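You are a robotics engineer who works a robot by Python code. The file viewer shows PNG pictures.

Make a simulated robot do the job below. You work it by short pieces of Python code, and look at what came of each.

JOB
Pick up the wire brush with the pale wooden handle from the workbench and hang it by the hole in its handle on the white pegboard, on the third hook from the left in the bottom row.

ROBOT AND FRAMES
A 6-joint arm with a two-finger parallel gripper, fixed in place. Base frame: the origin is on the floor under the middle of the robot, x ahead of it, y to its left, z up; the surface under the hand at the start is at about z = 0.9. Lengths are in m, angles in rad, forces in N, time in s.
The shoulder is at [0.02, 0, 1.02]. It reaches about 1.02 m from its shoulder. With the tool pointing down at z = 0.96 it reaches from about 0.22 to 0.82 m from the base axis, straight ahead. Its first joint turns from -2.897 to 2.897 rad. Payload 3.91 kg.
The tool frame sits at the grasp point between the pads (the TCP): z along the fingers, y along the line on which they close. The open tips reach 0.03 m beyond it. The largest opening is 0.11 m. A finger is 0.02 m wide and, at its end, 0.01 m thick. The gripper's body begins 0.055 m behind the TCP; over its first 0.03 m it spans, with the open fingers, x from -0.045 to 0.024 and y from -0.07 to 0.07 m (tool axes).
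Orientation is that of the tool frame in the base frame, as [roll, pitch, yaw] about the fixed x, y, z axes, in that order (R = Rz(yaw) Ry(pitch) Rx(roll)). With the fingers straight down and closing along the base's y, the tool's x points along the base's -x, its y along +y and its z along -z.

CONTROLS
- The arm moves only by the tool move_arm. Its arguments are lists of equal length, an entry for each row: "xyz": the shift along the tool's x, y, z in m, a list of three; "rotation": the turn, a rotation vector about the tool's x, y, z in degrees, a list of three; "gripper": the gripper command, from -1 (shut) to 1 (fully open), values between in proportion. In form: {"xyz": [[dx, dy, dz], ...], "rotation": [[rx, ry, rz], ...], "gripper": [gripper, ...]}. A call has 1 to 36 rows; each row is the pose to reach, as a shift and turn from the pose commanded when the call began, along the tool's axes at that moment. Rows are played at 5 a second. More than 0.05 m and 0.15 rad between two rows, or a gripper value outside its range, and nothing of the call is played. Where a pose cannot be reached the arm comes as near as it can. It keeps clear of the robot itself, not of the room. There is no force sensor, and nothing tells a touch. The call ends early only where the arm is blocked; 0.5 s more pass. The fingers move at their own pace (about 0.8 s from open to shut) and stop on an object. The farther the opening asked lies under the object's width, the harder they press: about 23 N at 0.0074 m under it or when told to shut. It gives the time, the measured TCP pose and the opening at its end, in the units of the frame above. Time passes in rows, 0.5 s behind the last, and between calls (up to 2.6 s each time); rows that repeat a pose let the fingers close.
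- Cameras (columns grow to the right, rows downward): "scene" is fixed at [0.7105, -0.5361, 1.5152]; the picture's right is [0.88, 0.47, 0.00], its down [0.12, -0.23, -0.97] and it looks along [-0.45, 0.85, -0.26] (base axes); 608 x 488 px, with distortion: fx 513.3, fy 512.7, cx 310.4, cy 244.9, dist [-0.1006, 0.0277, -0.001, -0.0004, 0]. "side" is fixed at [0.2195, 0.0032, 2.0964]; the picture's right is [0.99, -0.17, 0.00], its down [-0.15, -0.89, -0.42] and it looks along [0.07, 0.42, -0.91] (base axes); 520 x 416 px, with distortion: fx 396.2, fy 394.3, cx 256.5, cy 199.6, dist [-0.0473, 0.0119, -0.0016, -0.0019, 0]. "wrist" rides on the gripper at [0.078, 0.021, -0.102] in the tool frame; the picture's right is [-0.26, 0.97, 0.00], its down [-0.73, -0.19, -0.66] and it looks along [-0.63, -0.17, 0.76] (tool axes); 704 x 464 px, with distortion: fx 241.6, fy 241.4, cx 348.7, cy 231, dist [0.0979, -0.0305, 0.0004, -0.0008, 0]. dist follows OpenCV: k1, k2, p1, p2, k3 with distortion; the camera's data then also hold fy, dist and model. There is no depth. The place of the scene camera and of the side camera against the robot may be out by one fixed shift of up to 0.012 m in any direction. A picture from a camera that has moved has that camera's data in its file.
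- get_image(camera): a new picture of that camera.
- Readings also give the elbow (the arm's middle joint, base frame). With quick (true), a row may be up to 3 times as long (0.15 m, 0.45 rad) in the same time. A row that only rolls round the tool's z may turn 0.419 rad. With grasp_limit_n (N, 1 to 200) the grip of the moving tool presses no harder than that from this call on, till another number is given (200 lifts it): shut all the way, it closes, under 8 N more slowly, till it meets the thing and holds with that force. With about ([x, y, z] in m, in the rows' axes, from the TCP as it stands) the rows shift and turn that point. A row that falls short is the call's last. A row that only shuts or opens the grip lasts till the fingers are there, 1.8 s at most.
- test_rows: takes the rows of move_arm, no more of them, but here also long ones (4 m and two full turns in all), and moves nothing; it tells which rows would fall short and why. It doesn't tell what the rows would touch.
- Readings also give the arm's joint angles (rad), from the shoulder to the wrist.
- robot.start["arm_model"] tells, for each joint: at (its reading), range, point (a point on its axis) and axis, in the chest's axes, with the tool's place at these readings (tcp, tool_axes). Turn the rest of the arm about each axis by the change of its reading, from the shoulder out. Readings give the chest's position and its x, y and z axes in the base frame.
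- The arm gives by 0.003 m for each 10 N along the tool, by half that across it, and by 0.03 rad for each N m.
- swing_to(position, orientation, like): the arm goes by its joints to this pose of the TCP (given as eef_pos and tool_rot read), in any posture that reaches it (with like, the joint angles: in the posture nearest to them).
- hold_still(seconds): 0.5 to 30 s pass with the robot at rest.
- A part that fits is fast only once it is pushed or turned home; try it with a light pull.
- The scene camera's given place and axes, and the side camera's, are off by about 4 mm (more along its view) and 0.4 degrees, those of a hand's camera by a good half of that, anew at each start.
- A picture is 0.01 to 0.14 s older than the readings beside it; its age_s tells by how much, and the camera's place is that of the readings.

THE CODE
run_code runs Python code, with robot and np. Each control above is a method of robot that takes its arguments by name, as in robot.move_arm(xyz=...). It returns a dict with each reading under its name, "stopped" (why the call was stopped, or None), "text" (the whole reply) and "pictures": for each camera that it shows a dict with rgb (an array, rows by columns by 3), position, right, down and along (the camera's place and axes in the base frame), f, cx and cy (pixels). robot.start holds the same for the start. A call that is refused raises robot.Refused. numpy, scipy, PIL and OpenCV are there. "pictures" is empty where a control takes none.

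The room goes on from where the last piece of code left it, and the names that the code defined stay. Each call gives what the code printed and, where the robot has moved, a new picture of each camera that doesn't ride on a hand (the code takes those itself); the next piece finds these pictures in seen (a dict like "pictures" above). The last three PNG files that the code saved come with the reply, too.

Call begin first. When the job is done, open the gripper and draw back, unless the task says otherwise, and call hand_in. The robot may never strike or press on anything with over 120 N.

Request:
begin()

```text
The code runs in /workdir/runs/start0.
time_s: 0.0
eef_pos: [0.3254, -0.0364, 1.2764]
tool_rot: [-3.141, -0.001, -3.142]
grip_width: 0.11
joint angles: [0.119, -0.147, 0.0, 1.517, 0.0, 1.77, -0.119]
elbow: [-0.0696, 0.0083, 1.4294]
chest position: [-0.0, -0.0003, 1.0196]
chest axes: [[1.0, 0.0, 0.0], [0.0, 1.0, 0.0], [0.0, 0.0, 1.0]]
at 0 s; pictures: scene, side
```

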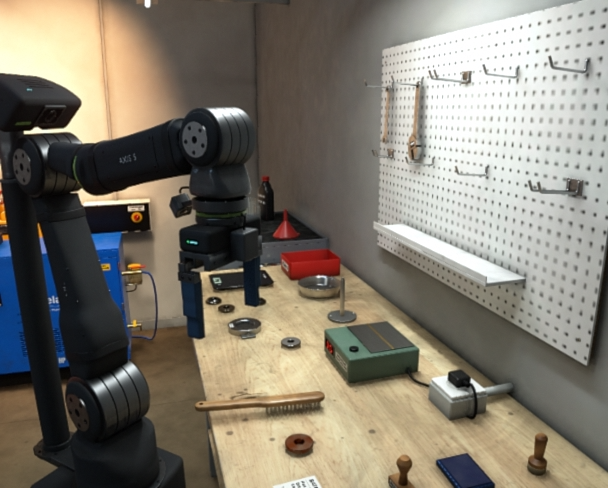

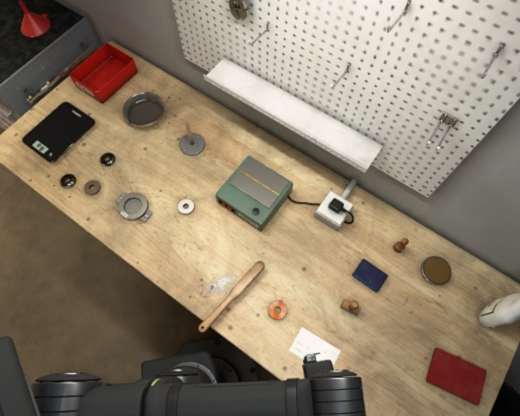

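```python
import cv2, json
from PIL import Image
s=robot.start
for k,v in s.items():
    if k not in('pictures',): print(k,':',v)
for k,p in s['pictures'].items():
    print(k,{a:b for a,b in p.items() if a!='rgb'})
def save(rgb,name,box=None,sc=2):
    im=Image.fromarray(np.asarray(rgb).astype(np.uint8))
    if box: im=im.crop(box)
    im=im.resize((int(im.width*sc),int(im.height*sc)),Image.BICUBIC)
    im.save(name)
w=robot.get_image(camera='wrist')
print(w['text'])
pw=w['pictures']['wrist']
print({a:b for a,b in pw.items() if a!='rgb'})
save(s['pictures']['scene']['rgb'],'scene.png',sc=2.5)
save(s['pictures']['side']['rgb'],'side.png',sc=2.5)
save(pw['rgb'],'wrist.png',sc=2)
```

```text
stopped : None
text : time_s: 0.0
eef_pos: [0.3254, -0.0364, 1.2764]
tool_rot: [-3.141, -0.001, -3.142]
grip_width: 0.11
joint angles: [0.119, -0.147, 0.0, 1.517, 0.0, 1.77, -0.119]
elbow: [-0.0696, 0.0083, 1.4294]
chest position: [-0.0, -0.0003, 1.0196]
chest axes: [[1.0, 0.0, 0.0], [0.0, 1.0, 0.0], [0.0, 0.0, 1.0]]
time_s : 0.0
eef_pos : [0.3254, -0.0364, 1.2764]
tool_rot : [-3.141, -0.001, -3.142]
grip_width : 0.11
joint angles : [0.119, -0.147, 0.0, 1.517, 0.0, 1.77, -0.119]
elbow : [-0.0696, 0.0083, 1.4294]
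chest position : [-0.0, -0.0003, 1.0196]
chest axes : [[1.0, 0.0, 0.0], [0.0, 1.0, 0.0], [0.0, 0.0, 1.0]]
arm_model : {'at': [0.11938, -0.14608, 0.0, 1.51739, 0.0, 1.77029, -0.11938], 'range': [[-2.86234, 2.86234], [-1.46608, 2.05949], [0.0, 0.0], [0.03491, 2.6529], [-2.86234, 2.86234], [-2.00713, 2.00713], [-3.00197, 3.00197]], 'point': [[0.02, 0.0, -0.17], [0.02, 0.0, 0.0], [0.0018, 0.0022, 0.1247], [-0.0702, 0.0108, 0.4112], [0.0603, -0.0048, 0.4071], [0.325, -0.0366, 0.461], [0.325, -0.0366, 0.391]], 'axis': [[0.0, 0.0, -1.0], [0.1191, 0.9929, 0.0], [0.0, 0.0, 0.0], [0.1191, 0.9929, 0.0], [0.9732, -0.1168, 0.1981], [0.1191, 0.9929, 0.0], [0.0, 0.0, -1.0]], 'slides': [False, False, False, False, False, False, False], 'tcp': [0.325, -0.0366, 0.256], 'tool_axes': [[-1.0, 0.0001, 0.0], [0.0001, 1.0, 0.0], [0.0, 0.0, -1.0]]}
scene {'position': array([ 0.7105, -0.5361,  1.5152]), 'right': array([0.8839, 0.4678, 0.    ]), 'down': array([ 0.1209, -0.2284, -0.966 ]), 'along': array([-0.4519,  0.8538, -0.2584]), 'f': 513.3, 'cx': 310.4, 'cy': 244.9, 'fy': 512.7, 'dist': array([-0.1006,  0.0277, -0.001 , -0.0004,  0.    ]), 'model': 'radial', 'age_s': 0.087}
wrist {'position': array([ 0.2464, -0.0146,  1.3781]), 'right': array([2.580e-01, 9.662e-01, 2.000e-04]), 'down': array([ 0.7292, -0.1949,  0.6559]), 'along': array([ 0.6338, -0.169 , -0.7548]), 'f': 241.6, 'cx': 348.7, 'cy': 231.0, 'fy': 241.4, 'dist': array([ 0.0979, -0.0305,  0.0004, -0.0008,  0.    ]), 'model': 'radial', 'age_s': 0.034}
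side {'position': array([0.2195, 0.0032, 2.0964]), 'right': array([ 0.9863, -0.165 ,  0.    ]), 'down': array([-0.1496, -0.8941, -0.4221]), 'along': array([ 0.0696,  0.4163, -0.9066]), 'f': 396.2, 'cx': 256.5, 'cy': 199.6, 'fy': 394.3, 'dist': array([-0.0473,  0.0119, -0.0016, -0.0019,  0.    ]), 'model': 'radial', 'age_s': 0.109}
taken
{'position': array([ 0.2464, -0.0146,  1.3781]), 'right': array([2.580e-01, 9.662e-01, 2.000e-04]), 'down': array([ 0.7292, -0.1949,  0.6559]), 'along': array([ 0.6338, -0.169 , -0.7548]), 'f': 241.6, 'cx': 348.7, 'cy': 231.0, 'fy': 241.4, 'dist': array([ 0.0979, -0.0305,  0.0004, -0.0008,  0.    ]), 'model': 'radial', 'age_s': 0.034}
at 0 s; pictures: scene.png, side.png, wrist.png
```

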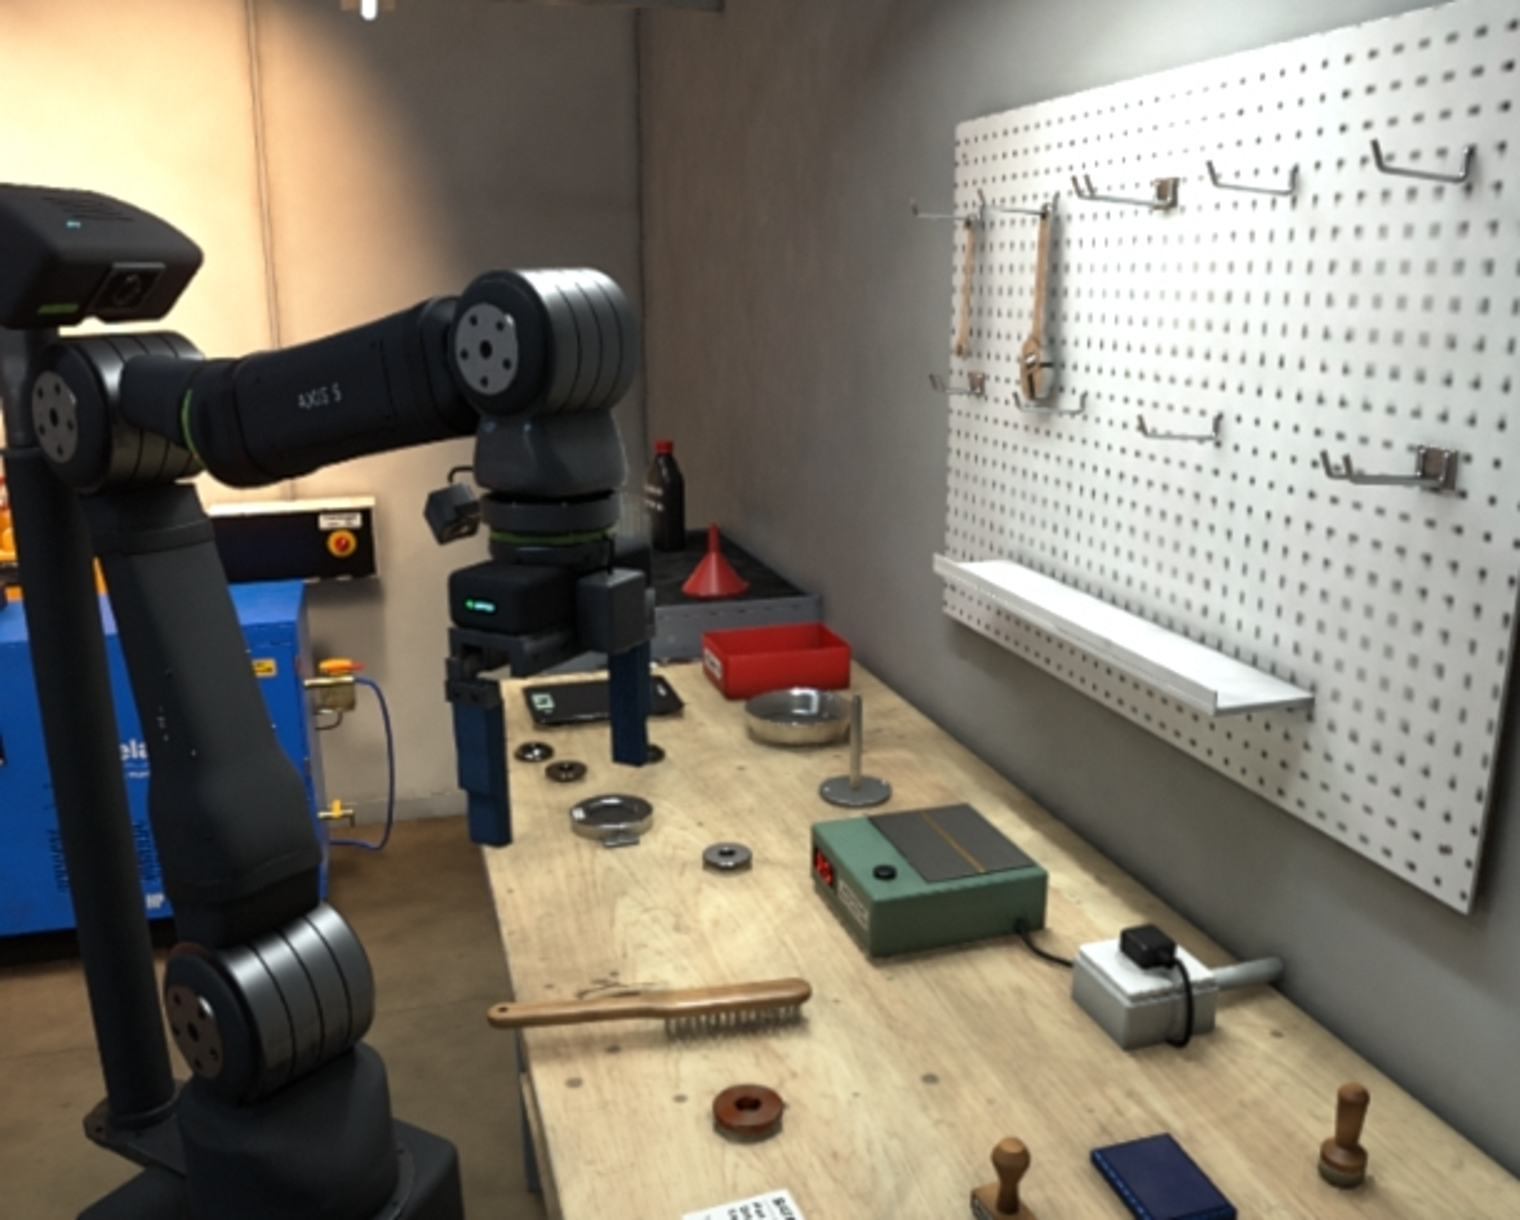

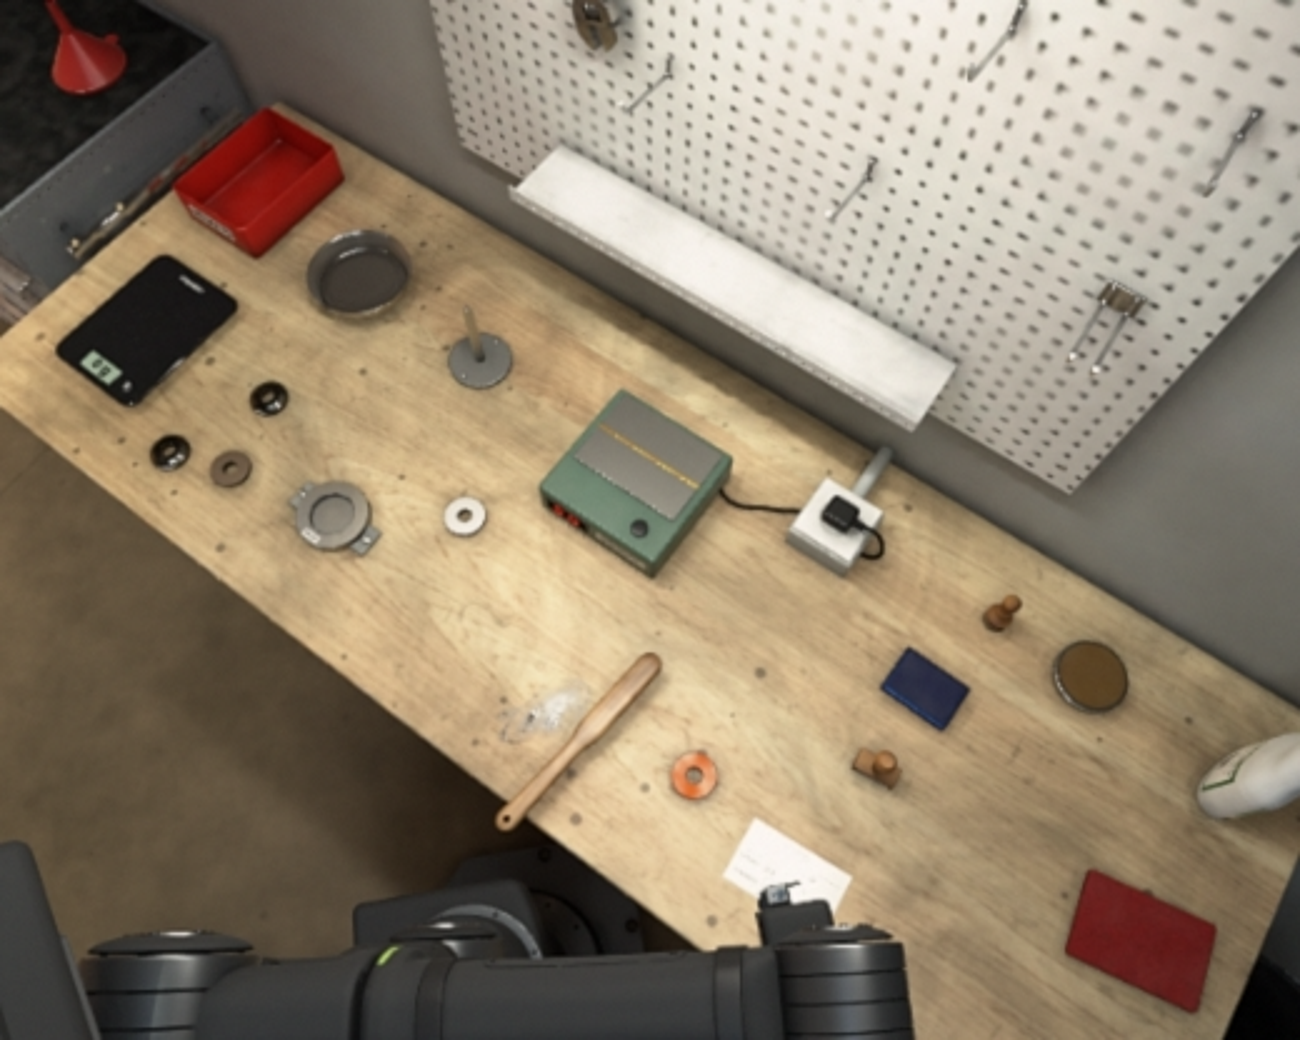

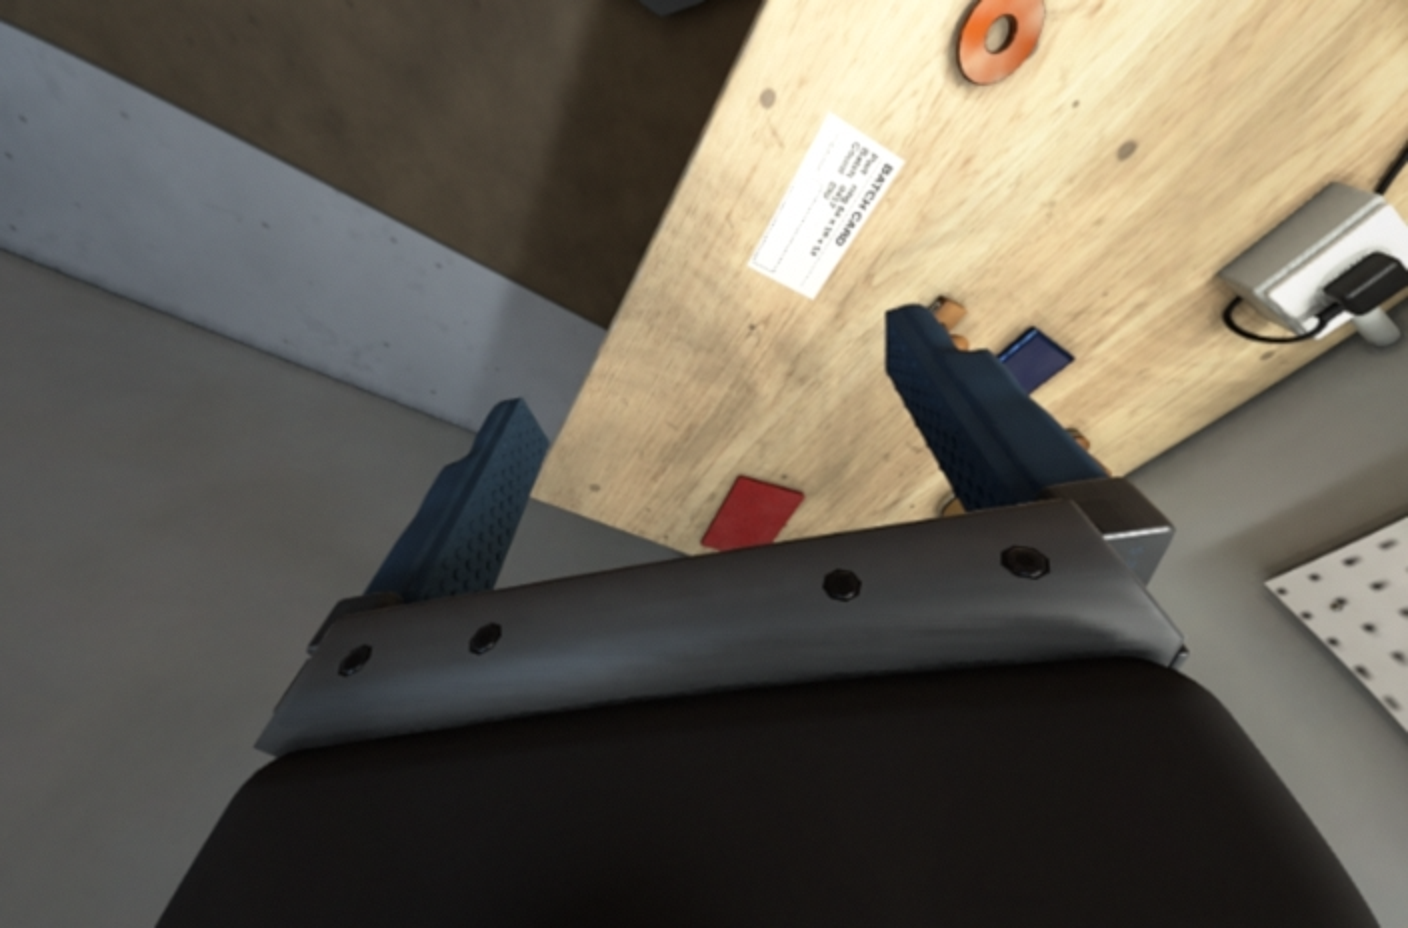

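```python
from scipy.spatial.transform import Rotation as Rot
def KD(p):
    return np.array([[p['f'],0,p['cx']],[0,p['fy'],p['cy']],[0,0,1.]]),np.array(p['dist'],float)
def Rc(p):
    R=np.array([p['right'],p['down'],p['along']],float).T
    U,_,V=np.linalg.svd(R); return U@V
def ray(p,uv):
    K,D=KD(p)
    n=cv2.undistortPointsIter(np.array([[uv]],float),K,D,None,None,(cv2.TERM_CRITERIA_COUNT|cv2.TERM_CRITERIA_EPS,100,1e-9))[0,0]
    d=Rc(p)@np.array([n[0],n[1],1.]); return np.array(p['position'],float),d/np.linalg.norm(d)
def proj(p,X):
    K,D=KD(p); X=np.atleast_2d(np.array(X,float))
    Xc=(X-np.array(p['position']))@Rc(p)
    uv,_=cv2.projectPoints(Xc,np.zeros(3),np.zeros(3),K,D)
    return uv[:,0,:].squeeze()
def tri(obs):
    A=np.zeros((3,3));b=np.zeros(3)
    for p,uv in obs:
        o,d=ray(p,uv);M=np.eye(3)-np.outer(d,d);A+=M;b+=M@o
    X=np.linalg.solve(A,b)
    return X,[np.round(proj(p,X)-np.array(uv),1) for p,uv in obs]
def onz(p,uv,z):
    o,d=ray(p,uv);return o+d*(z-o[2])/d[2]
def zoom(p,name,box,sc=8,marks=None,step=10):
    rgb=np.asarray(p['rgb']).astype(np.uint8)
    x0,y0,x1,y1=box
    im=cv2.resize(rgb[y0:y1,x0:x1],None,fx=sc,fy=sc,interpolation=cv2.INTER_CUBIC)
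    im=np.ascontiguousarray(im)
    for x in range((x0//step+1)*step,x1,step):
        X=int((x-x0+.5)*sc); cv2.line(im,(X,0),(X,8),(255,0,0),1); cv2.putText(im,str(x),(X-12,20),0,0.4,(255,0,0),1)
    for y in range((y0//step+1)*step,y1,step):
        Y=int((y-y0+.5)*sc); cv2.line(im,(0,Y),(8,Y),(255,0,0),1); cv2.putText(im,str(y),(10,Y+4),0,0.4,(255,0,0),1)
    if marks is not None:
        for m in np.atleast_2d(marks):
            cv2.drawMarker(im,(int((m[0]-x0+.5)*sc),int((m[1]-y0+.5)*sc)),(0,255,0),cv2.MARKER_CROSS,9,1)
    if name: Image.fromarray(im).save(name)
    return im
S0=s['pictures']['scene'];D0=s['pictures']['side']
zoom(S0,'a.png',(355,40,608,220),5,step=20)
zoom(S0,'b.png',(185,375,335,430),9)
zoom(D0,'c.png',(190,250,280,345),10)
np.set_printoptions(precision=4,suppress=True)
print('hole',tri([(S0,(200.2,405.6)),(D0,(202.3,327.3))]))
print('far end',tri([(S0,(322,394)),(D0,(261.5,262.5))]))
print('hook3 tip',tri([(S0,(455.3,166.3)),(D0,(332,84.5))]))
print('hook3 base',tri([(S0,(486.5,175)),(D0,(347,71))]))
print('hook2 tip',tri([(S0,(405.5,157.5)),(D0,(250,41))]))
print('hook4 tip',tri([(S0,(528.8,181)),(D0,(429,142))]))
print('board corner',tri([(S0,(587,364.5)),(D0,(428,197))]))
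print('board corner L',tri([(S0,(378,245)),(D0,(184.5,58))]))
print('shelf R',tri([(S0,(486,285)),(D0,(365,171.5))]))
print('knot',tri([(S0,(371.5,431.3)),(D0,(303.5,268.8))]))
print('knot',tri([(S0,(229.3,432.8)),(D0,(230,327.5))]))
```

```text
hole (array([0.0892, 0.1652, 0.9328]), [array([ 1.6, -0.2]), array([-0.8,  0.9])])
far end (array([0.2862, 0.3255, 0.9316]), [array([ 1.6, -0.4]), array([-0.8,  0.8])])
hook3 tip (array([0.4804, 0.5726, 1.4013]), [array([ 3.3, -1.8]), array([-2.9,  2.2])])
hook3 base (array([0.5365, 0.6265, 1.3796]), [array([ 2.3, -1.3]), array([-2. ,  1.5])])
hook2 tip (array([0.3195, 0.7357, 1.3992]), [array([ 3.3, -1.6]), array([-2.9,  2.5])])
hook4 tip (array([0.6443, 0.3906, 1.403 ]), [array([ 3.4, -2. ]), array([-2.8,  1.6])])
board corner (array([0.7759, 0.3922, 1.0867]), [array([ 2.3, -0.9]), array([-1.4,  0.8])])
board corner L (array([0.1381, 1.0433, 1.0718]), [array([ 1.7, -0.6]), array([-1.3,  1.2])])
shelf R (array([0.58  , 0.4524, 1.186 ]), [array([ 2.3, -1. ]), array([-1.6,  1.1])])
knot (array([0.4125, 0.293 , 0.8998]), [array([ 1.7, -0.4]), array([-0.8,  0.8])])
knot (array([0.1655, 0.1568, 0.8988]), [array([ 1.3, -0.2]), array([-0.6,  0.7])])
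at 0 s; pictures: a.png, b.png, c.png
```

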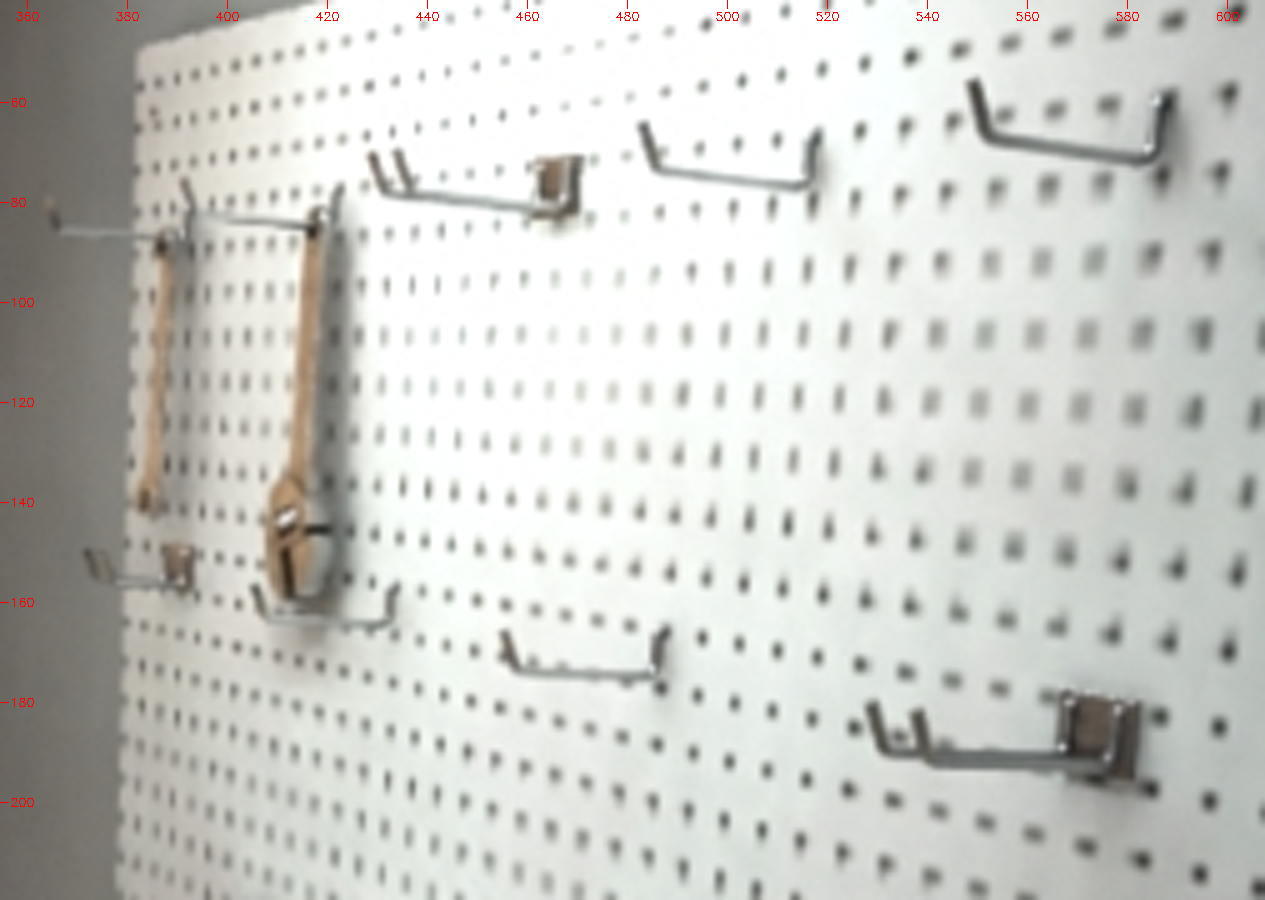

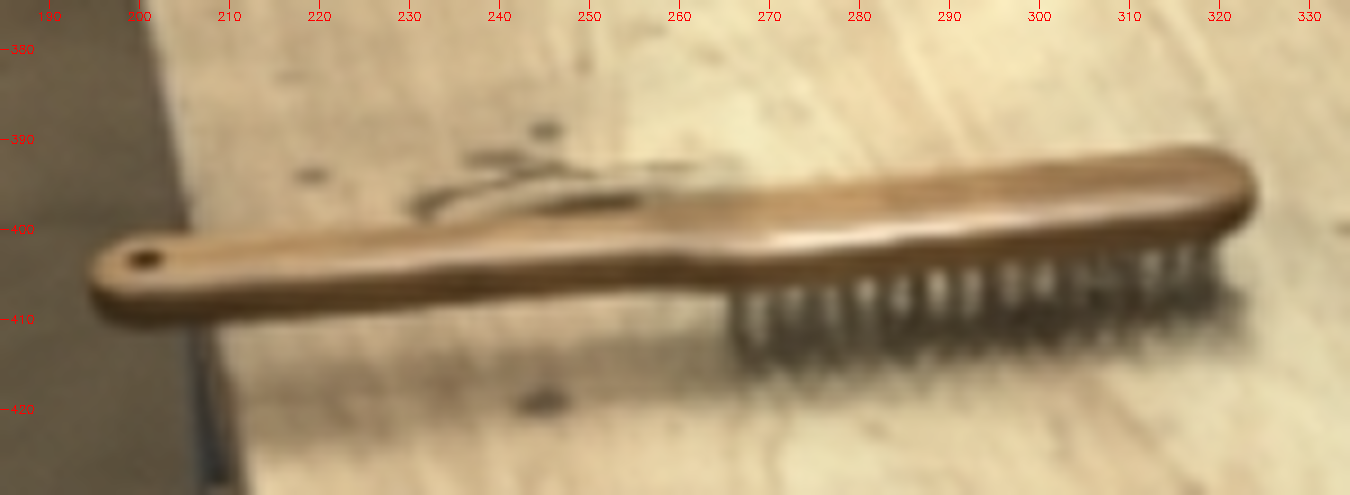

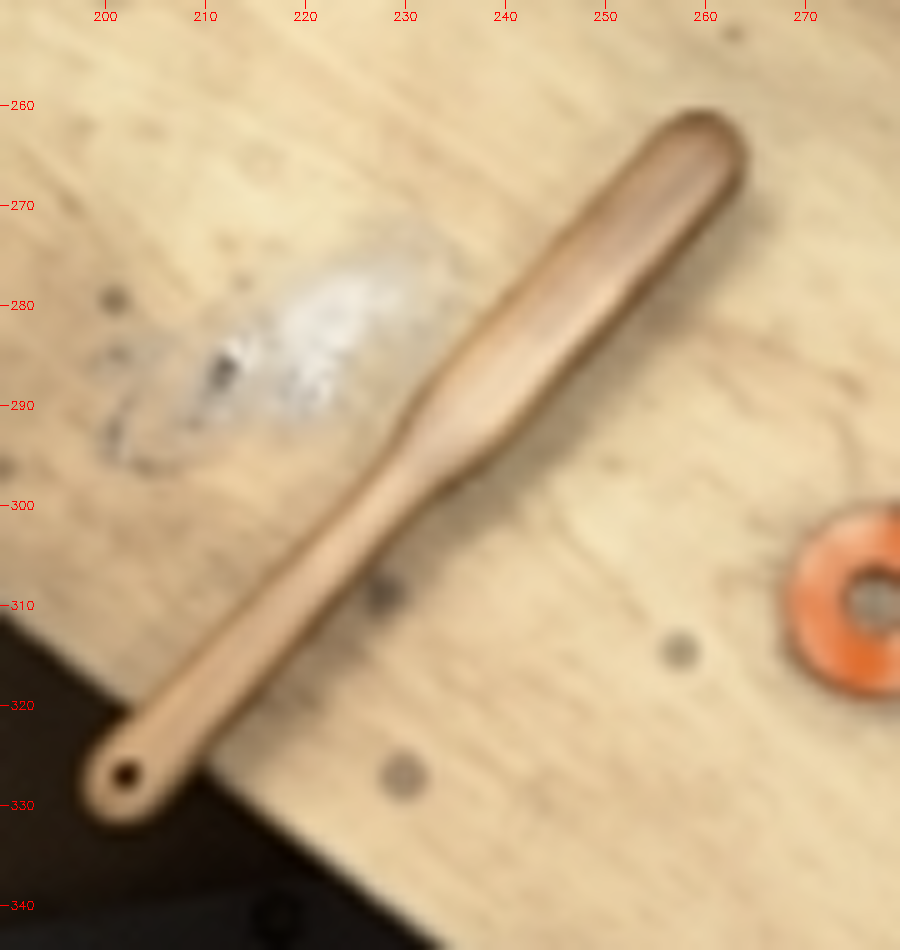

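```python
from scipy.optimize import least_squares
AM=s['arm_model']; CH=np.array(s['chest position'])
at=np.array(AM['at']);pts=np.array(AM['point']);axs=np.array(AM['axis']);rng=np.array(AM['range'])
def fk(q,allp=False):
    R=np.eye(3);t=np.zeros(3);P=[]
    for i in range(7):
        P.append(R@pts[i]+t+CH)
        if np.linalg.norm(axs[i])<.5: continue
        Ri=Rot.from_rotvec(axs[i]/np.linalg.norm(axs[i])*(q[i]-at[i])).as_matrix()
        ti=pts[i]-Ri@pts[i]
        t=R@ti+t;R=R@Ri
    p=R@np.array(AM['tcp'])+t+CH; Rt=R@np.array(AM['tool_axes']).T
    return (p,Rt,P) if allp else (p,Rt)
idx=[0,1,3,4,5,6]
def ik(p,R,q0):
    def f(x):
        q=np.zeros(7);q[idx]=x;pp,RR=fk(q)
        return np.r_[pp-p,0.3*Rot.from_matrix(RR@R.T).as_rotvec()]
    x0=np.clip(np.array(q0)[idx],rng[idx,0]+1e-4,rng[idx,1]-1e-4)
    r=least_squares(f,x0,bounds=(rng[idx,0],rng[idx,1]))
    q=np.zeros(7);q[idx]=r.x;return q,np.linalg.norm(r.fun)
def allik(p,R,n=25):
    out=[];rs=np.random.RandomState(0)
    for k in range(n):
        q0=rs.uniform(rng[:,0],rng[:,1]);q0[0]=-np.arctan2(p[1],p[0]);q0[1]=.3;q0[3]=1.3
        q,e=ik(p,R,q0)
        if e<1e-4 and not any(np.abs(q-o).max()<.02 for o in out): out.append(q)
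    return out
def unit(v): v=np.array(v,float);return v/np.linalg.norm(v)
def Rzx(z,x):
    z=unit(z);x=np.array(x,float);x=unit(x-z*(x@z));return np.array([x,np.cross(z,x),z]).T
def rpy(R): return Rot.from_matrix(R).as_euler('xyz')
def Rof(r): return Rot.from_euler('xyz',r['tool_rot']).as_matrix()
nin=unit([0.714,0.70,0]);UP=np.array([0,0,1.])
for pitch in (-30,-15,0,15,30):
    z=nin*np.cos(np.radians(pitch))-UP*np.sin(np.radians(pitch))
    R=Rzx(z,UP)
    for d in (0.12,0,-0.06):
        p=np.array([0.48,0.573,1.39])-d*nin-0.06*R[:,0]
        print(pitch,d,[np.round(q,2).tolist() for q in allik(p,R,10)])
bd=unit([0.197,0.160,0])
for g in (0.06,0.09,0.13):
    print(g,[np.round(q,2).tolist() for q in allik(np.array([0.0892,0.1652,0.93])+g*bd,Rzx(-UP,-bd),10)])
zoom(S0,'a.png',(440,230,545,305),10)
zoom(D0,'b.png',(310,50,400,185),8)
print('shelf back R',tri([(S0,(524,280)),(D0,(383,146))]))
print('shelf front L',tri([(S0,(373.5,222)),(D0,(204,75))]))
```

```text
-30 0.12 [[-0.96, 0.35, 0.0, 1.63, 0.2, -0.96, 2.93]]
-30 0 [[-0.92, 0.61, 0.0, 1.26, 0.17, -0.83, 2.95]]
-30 -0.06 [[-0.91, 0.75, 0.0, 1.03, 0.17, -0.74, 2.95]]
-15 0.12 [[-0.98, 0.23, 0.0, 1.67, -2.8, 0.62, -0.33], [-0.98, 0.23, 0.0, 1.67, 0.34, -0.62, 2.81]]
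-15 0 [[-0.93, 0.49, 0.0, 1.32, -2.83, 0.53, -0.31], [-0.93, 0.49, 0.0, 1.32, 0.31, -0.53, 2.83]]
-15 -0.06 [[-0.92, 0.63, 0.0, 1.11, -2.82, 0.45, -0.33], [-0.92, 0.63, 0.0, 1.11, 0.32, -0.45, 2.82]]
0 0.12 [[-0.99, 0.14, 0.0, 1.63, -2.32, 0.29, -0.8], [-0.99, 0.14, 0.0, 1.63, 0.82, -0.29, 2.34]]
0 0 [[-0.94, 0.41, 0.0, 1.3, -2.28, 0.22, -0.85], [-0.94, 0.41, 0.0, 1.3, 0.86, -0.22, 2.29]]
0 -0.06 [[-0.92, 0.55, 0.0, 1.1, -2.07, 0.17, -1.06], [-0.92, 0.55, 0.0, 1.1, 1.07, -0.17, 2.08]]
15 0.12 [[-0.99, 0.09, 0.0, 1.54, -0.81, 0.29, -2.3], [-0.99, 0.09, 0.0, 1.54, 2.33, -0.29, 0.84]]
15 0 [[-0.94, 0.37, 0.0, 1.22, -0.59, 0.3, -2.53], [-0.94, 0.37, 0.0, 1.22, 2.56, -0.3, 0.61]]
15 -0.06 [[-0.93, 0.52, 0.0, 1.01, -0.45, 0.34, -2.67], [-0.93, 0.52, 0.0, 1.01, 2.69, -0.34, 0.47]]
30 0.12 [[-0.99, 0.1, 0.0, 1.4, -0.32, 0.63, -2.78], [-0.99, 0.1, 0.0, 1.4, 2.83, -0.63, 0.37]]
30 0 [[-0.94, 0.38, 0.0, 1.06, -0.23, 0.67, -2.87]]
30 -0.06 [[-0.92, 0.54, 0.0, 0.84, -0.19, 0.73, -2.92]]
0.06 [[-1.05, 0.01, 0.0, 2.35, 0.0, 0.78, 0.37]]
0.09 [[-1.01, 0.08, 0.0, 2.29, 0.0, 0.78, 0.33]]
0.13 [[-0.97, 0.16, 0.0, 2.19, 0.0, 0.79, 0.29]]
shelf back R (array([0.647 , 0.5186, 1.188 ]), [array([ 3.6, -1.7]), array([-2.5,  1.6])])
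shelf front L (array([0.1977, 0.8379, 1.1974]), [array([ 2.2, -0.8]), array([-1.7,  1.5])])
at 0 s; pictures: a.png, b.png
```

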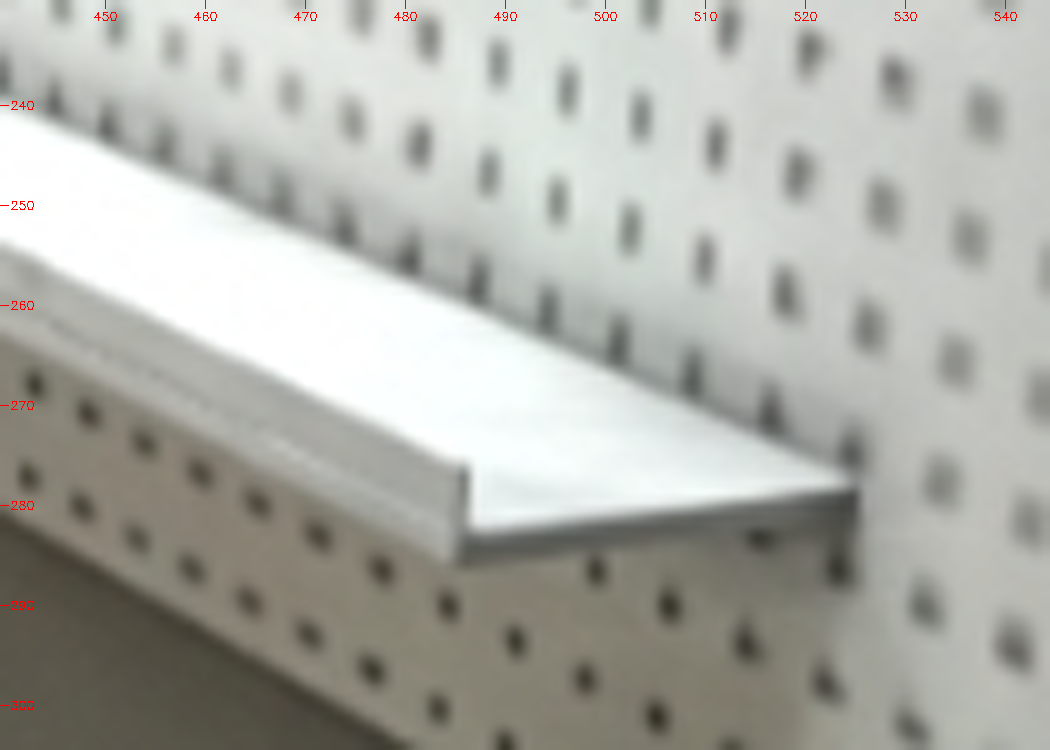

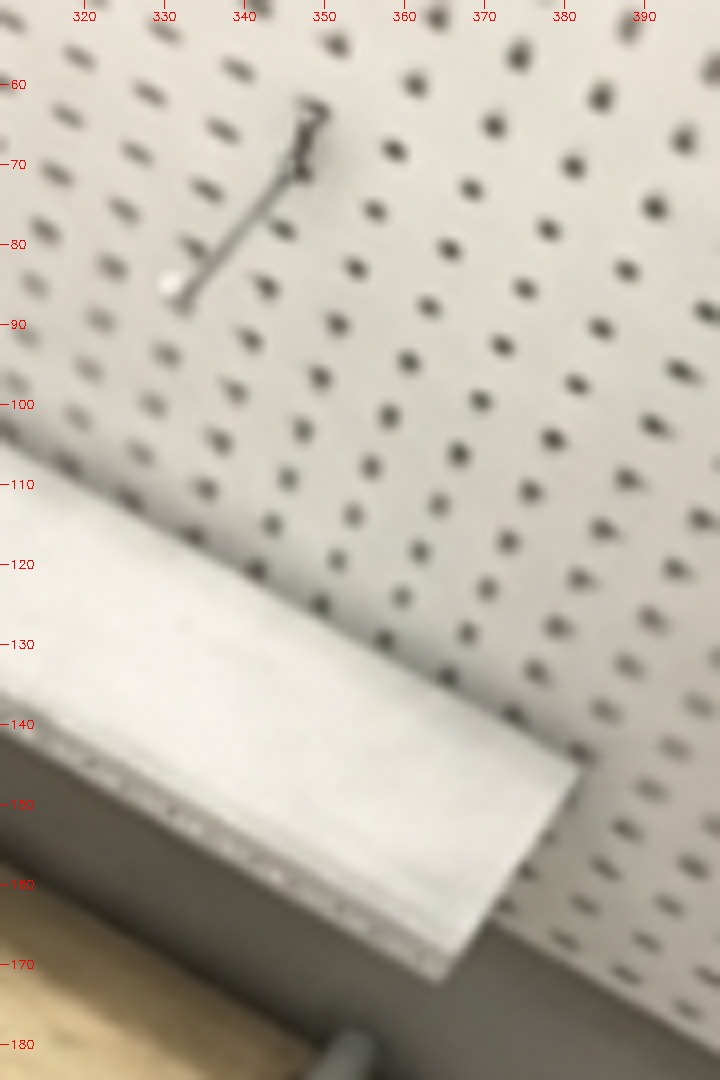

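```python
from scipy.spatial.transform import Slerp
ST={'p':np.array(s['eef_pos']),'R':Rof(s),'g':1.0,'q':np.array(s['joint angles']),'last':s}
def mkrows(wps,step=0.03,astep=0.10,about=None):
    p0,R0=ST['p'],ST['R'];out=[];pa,Ra=p0,R0
    ab=np.zeros(3) if about is None else np.array(about)
    for (pb,Rb) in wps:
        pb=np.array(pb,float)
        rv=Rot.from_matrix(Ra.T@Rb).as_rotvec()
        n=int(max(1,np.ceil(np.linalg.norm(pb-pa)/step),np.ceil(np.linalg.norm(rv)/astep)))
        for k in range(1,n+1):
            t=k/n;R=Ra@Rot.from_rotvec(rv*t).as_matrix()
            c=(pa+Ra@ab)*(1-t)+(pb+Rb@ab)*t
            out.append((c-R@ab,R))
        pa,Ra=pb,Rb
    return out
def rel(rows,g):
    p0,R0=ST['p'],ST['R']
    return dict(xyz=[(R0.T@(p-p0)).tolist() for p,R in rows],rotation=[np.degrees(Rot.from_matrix(R0.T@R).as_rotvec()).tolist() for p,R in rows],gripper=[float(g)]*len(rows))
def sim(rows,verbose=True):
    q=ST['q'].copy();mx=0;me=0
    for p,R in rows:
        q2,e=ik(p,R,q);mx=max(mx,np.abs(q2-q).max());me=max(me,e);q=q2
    if verbose: print('sim: n',len(rows),'max dq %.2f err %.4f'%(mx,me),'q',np.round(q,2))
    return q,mx,me
def upd(r):
    ST['last']=r;ST['q']=np.array(r['joint angles'])
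def report(r):
    pe=np.array(r['eef_pos'])-ST['p'];re=Rot.from_matrix(Rof(r)@ST['R'].T).as_rotvec()
    print('t',r['time_s'],'pos',r['eef_pos'],'err mm',np.round(pe*1e3,1),'rot err deg',np.round(np.degrees(re),2),'w',r['grip_width'],'q',r['joint angles'],'stopped',r['stopped'])
def go(wps,g=None,step=0.03,astep=0.10,about=None,check=True,**kw):
    if g is not None: ST['g']=g
    rows=mkrows(wps,step,astep,about)
    if check:
        q,mx,me=sim(rows,False)
        assert me<1e-3 and mx<0.6,('bad path',mx,me,q)
    while rows:
        ch,rows=rows[:36],rows[36:]
        r=robot.move_arm(**rel(ch,ST['g']),**kw);upd(r)
        ST['p'],ST['R']=ch[-1]
        if r['stopped']:
            report(r);print(r['text']);ST['p']=np.array(r['eef_pos']);ST['R']=Rof(r);return r
    report(r);return r
IM={}
def snap(name,cam='wrist'):
    r=robot.get_image(camera=cam);p=r['pictures'][cam]
    p['tp']=np.array(ST['last']['eef_pos']);p['tR']=Rof(ST['last']);IM[name]=p;return p
al=np.cross(nin,UP)  # to the right along the board
H=np.array([0.4804,0.5726,1.4013])
def pitched(deg): return nin*np.cos(np.radians(deg))-UP*np.sin(np.radians(deg))
R1=Rzx(pitched(30),al)
p1=H-0.17*nin+0.0*al+np.array([0,0,-0.02])
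print(al,p1)
for xx in (al,-al):
    sim(mkrows([(p1,Rzx(pitched(30),xx))]))
R1=Rzx(pitched(30),-al)
rows=mkrows([(p1,R1)])
print(robot.test_rows(**rel(rows,1))['text'])
R1=Rzx(pitched(30),al)
rows=mkrows([(p1,R1)])
print(robot.test_rows(**rel(rows,1))['text'])
```

```text
[ 0.7001 -0.7141  0.    ] [0.359  0.4536 1.3813]
sim: n 25 max dq 0.12 err 0.0000 q [-1.    0.06  0.    1.33 -0.29  0.74 -1.24]
sim: n 17 max dq 0.16 err 0.0000 q [-1.    0.06  0.    1.33 -0.29  0.74  1.9 ]
would fall short: row 4, 5, 6, 7, 8, 9, 10, 11, 12, 13, 14, 15, 16, 17 (row 4: the arm would meet the robot's body; short by 0.03 m and 0.087 rad; another posture of the arm reaches the last pose)
would fall short: row 2, 3, 4, 5, 6, 7, 8, 9, 10, 11, 12, 13, 14, 15, 16, 17, 18, 19, 20, 21, 22, 23, 24, 25 (row 2: the arm would meet the robot's body; short by 0.019 m and 0.087 rad; another posture of the arm reaches the last pose)
at 0 s; pictures: scene, side
```

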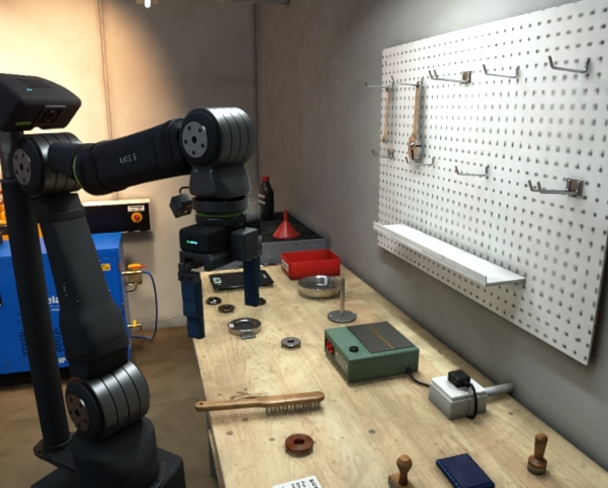

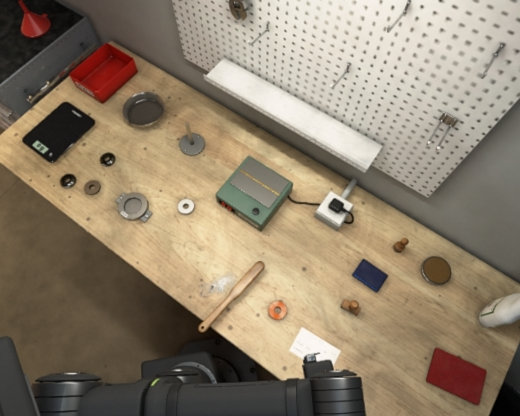

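```python
def jpath(qs,n=None):
    out=[];qa=ST['q'].copy()
    for qb in qs:
        qb=np.array(qb,float)
        N=1
        while True:
            L=[fk(qa+(qb-qa)*k/N) for k in range(N+1)]
            if all(np.linalg.norm(L[k+1][0]-L[k][0])<0.029 and Rot.from_matrix(L[k][1].T@L[k+1][1]).magnitude()<0.099 for k in range(N)): break
            N+=1
        out+=L[1:];qa=qb
    return out
def test(wps,**k):
    rows=mkrows(wps,**k);sim(rows)
    if len(rows)>36:
        ii=np.unique(np.round(np.linspace(0,len(rows)-1,36)).astype(int));rows=[rows[i] for i in ii]
    t=robot.test_rows(**rel(rows,ST['g']))['text'];print(t);return t
R1=Rzx(pitched(40),al)
p1=H-0.17*nin+np.array([0,0,-0.02])
q1,e=ik(p1,R1,[-1,0.06,0,1.33,-.29,.74,1.9]);print(q1,e)
qa=ST['q'].copy();qa[1]=0.08;qa[3]=1.3
w=jpath([qa,q1]);print(len(w))
print(np.array([x[0] for x in w])[::3])
t=test(w)
```

```text
[-0.9877  0.113   0.      1.2005 -0.1961  0.9756 -1.3223] 1.4292322187396754e-08
29
[[ 0.3478 -0.0395  1.2796]
 [ 0.4175 -0.0478  1.282 ]
 [ 0.4428  0.0007  1.2862]
 [ 0.4616  0.0551  1.2926]
 [ 0.4725  0.1145  1.3012]
 [ 0.4744  0.1777  1.3121]
 [ 0.4661  0.2431  1.325 ]
 [ 0.4471  0.309   1.3398]
 [ 0.4168  0.3735  1.3565]
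 [ 0.3753  0.4344  1.3749]]
sim: n 29 max dq 0.06 err 0.0000 q [-0.99  0.11  0.    1.2  -0.2   0.98 -1.32]
every row is in reach
at 0 s; pictures: scene, side
```

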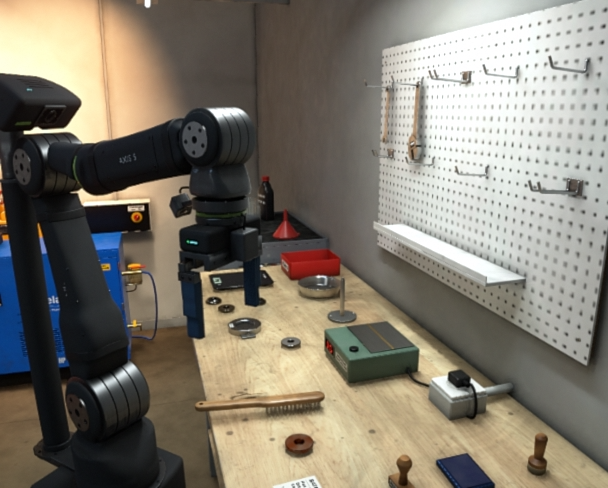

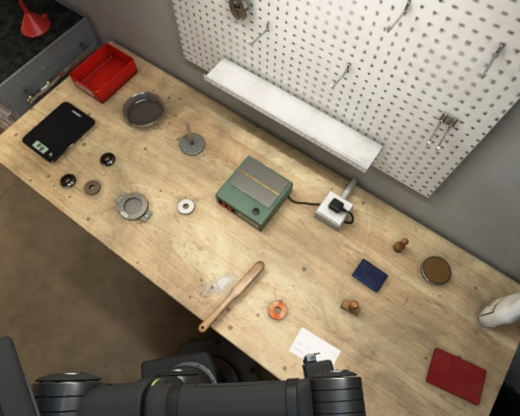

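```python
r=go(w)
p=snap('h1');save(p['rgb'],'a.png',sc=2);print(proj(p,H))
```

```text
t 6.4 pos [0.3591, 0.4542, 1.3812] err mm [ 0.1  0.6 -0.1] rot err deg [-0.09 -0.24 -0.1 ] w 0.11 q [-0.99, 0.113, 0.0, 1.204, -0.204, 0.972, -1.318] stopped None
[223.3629 170.6912]
at 6 s; pictures: scene, side, a.png
```

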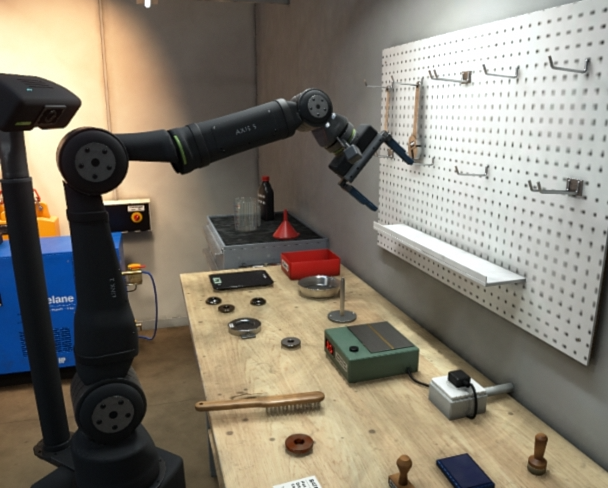

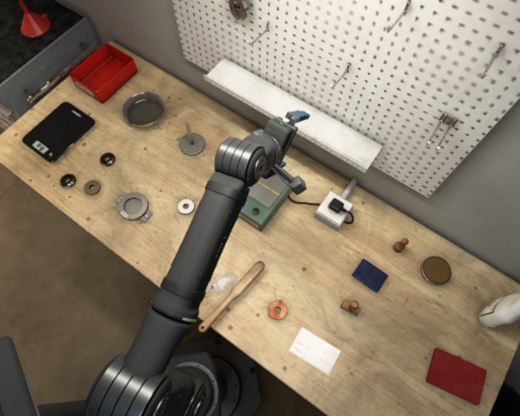

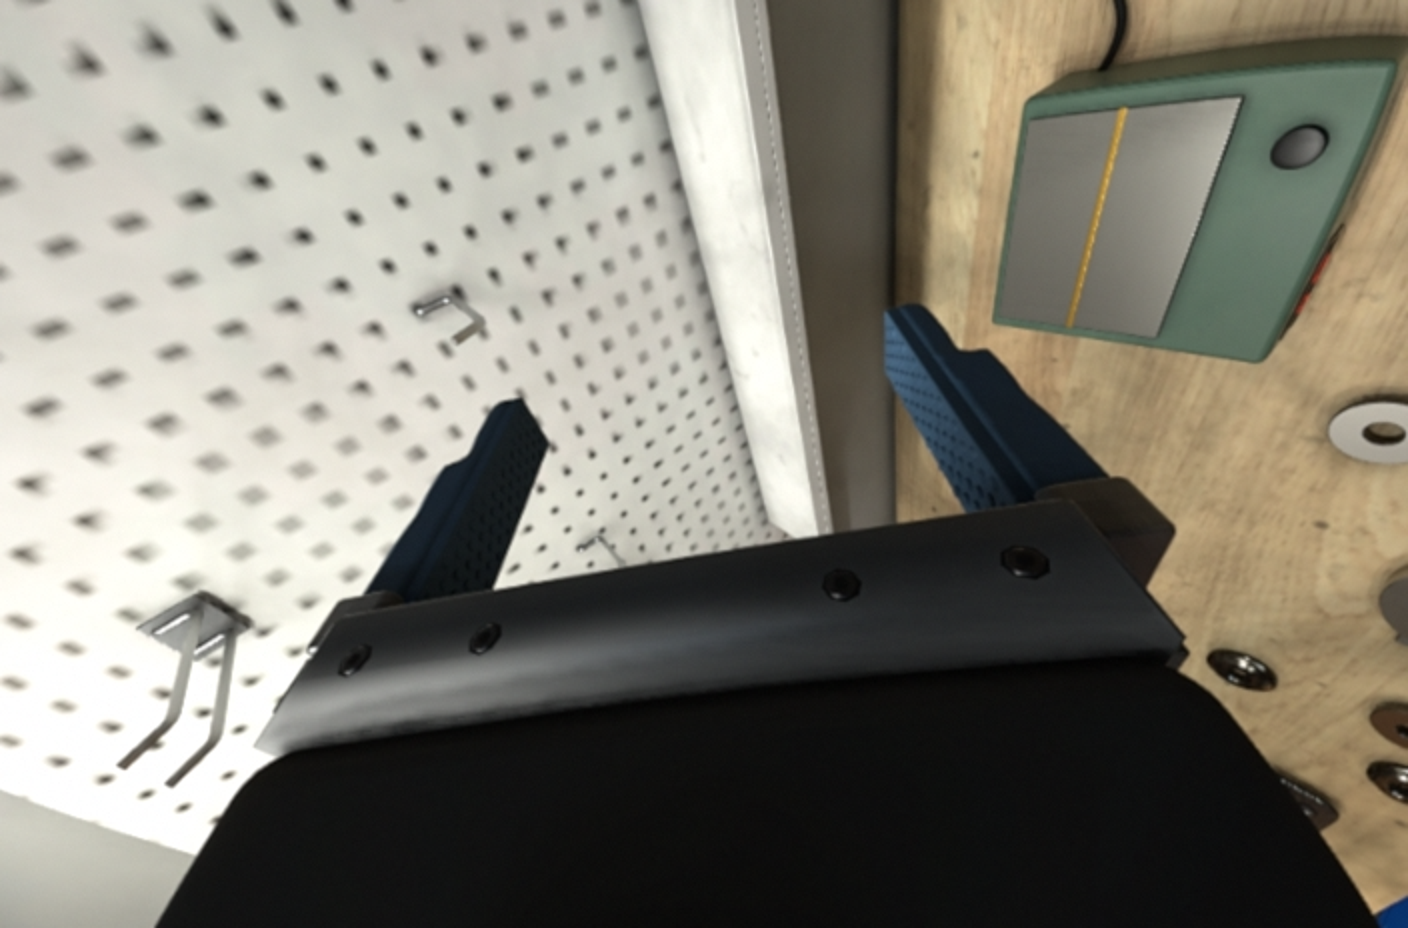

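```python
def B(a,n,z): return H+a*al+n*nin+z*UP
def toB(X): X=np.array(X)-H;return np.stack([X@al,X@nin,X@UP],-1)
def yawed(R,deg): return Rot.from_rotvec(UP*np.radians(deg)).as_matrix()@R
RA=Rzx(pitched(25),al)
r=go([(B(-0.01,-0.02,0.0),RA)])
p=snap('h2');save(p['rgb'],'a.png',sc=2)
RB=yawed(RA,35)
wp=[(B(-0.005,-0.005,-0.005),RB)]
t=test(wp)
if 'every' in t:
    r=go(wp)
    p=snap('h3');save(p['rgb'],'b.png',sc=2);print(toB(p['position']))
```

```text
t 8.1 pos [0.4583, 0.5653, 1.4011] err mm [-0.8 -0.4 -0.2] rot err deg [ 0.01  0.08 -0.1 ] w 0.11 q [-0.958, 0.407, 0.0, 0.916, -0.258, 0.709, -1.293] stopped None
sim: n 7 max dq 0.18 err 0.0000 q [-0.75  0.51  0.    0.77  0.72  0.95 -2.35]
every row is in reach
t 9.8 pos [0.4732, 0.5719, 1.3968] err mm [-0.1 -0.8  0.5] rot err deg [ 0.1  -0.14 -0.15] w 0.11 q [-0.749, 0.51, 0.0, 0.78, 0.724, 0.946, -2.351] stopped None
[ 0.1163 -0.0446  0.0197]
at 10 s; pictures: scene, side, a.png, b.png
```

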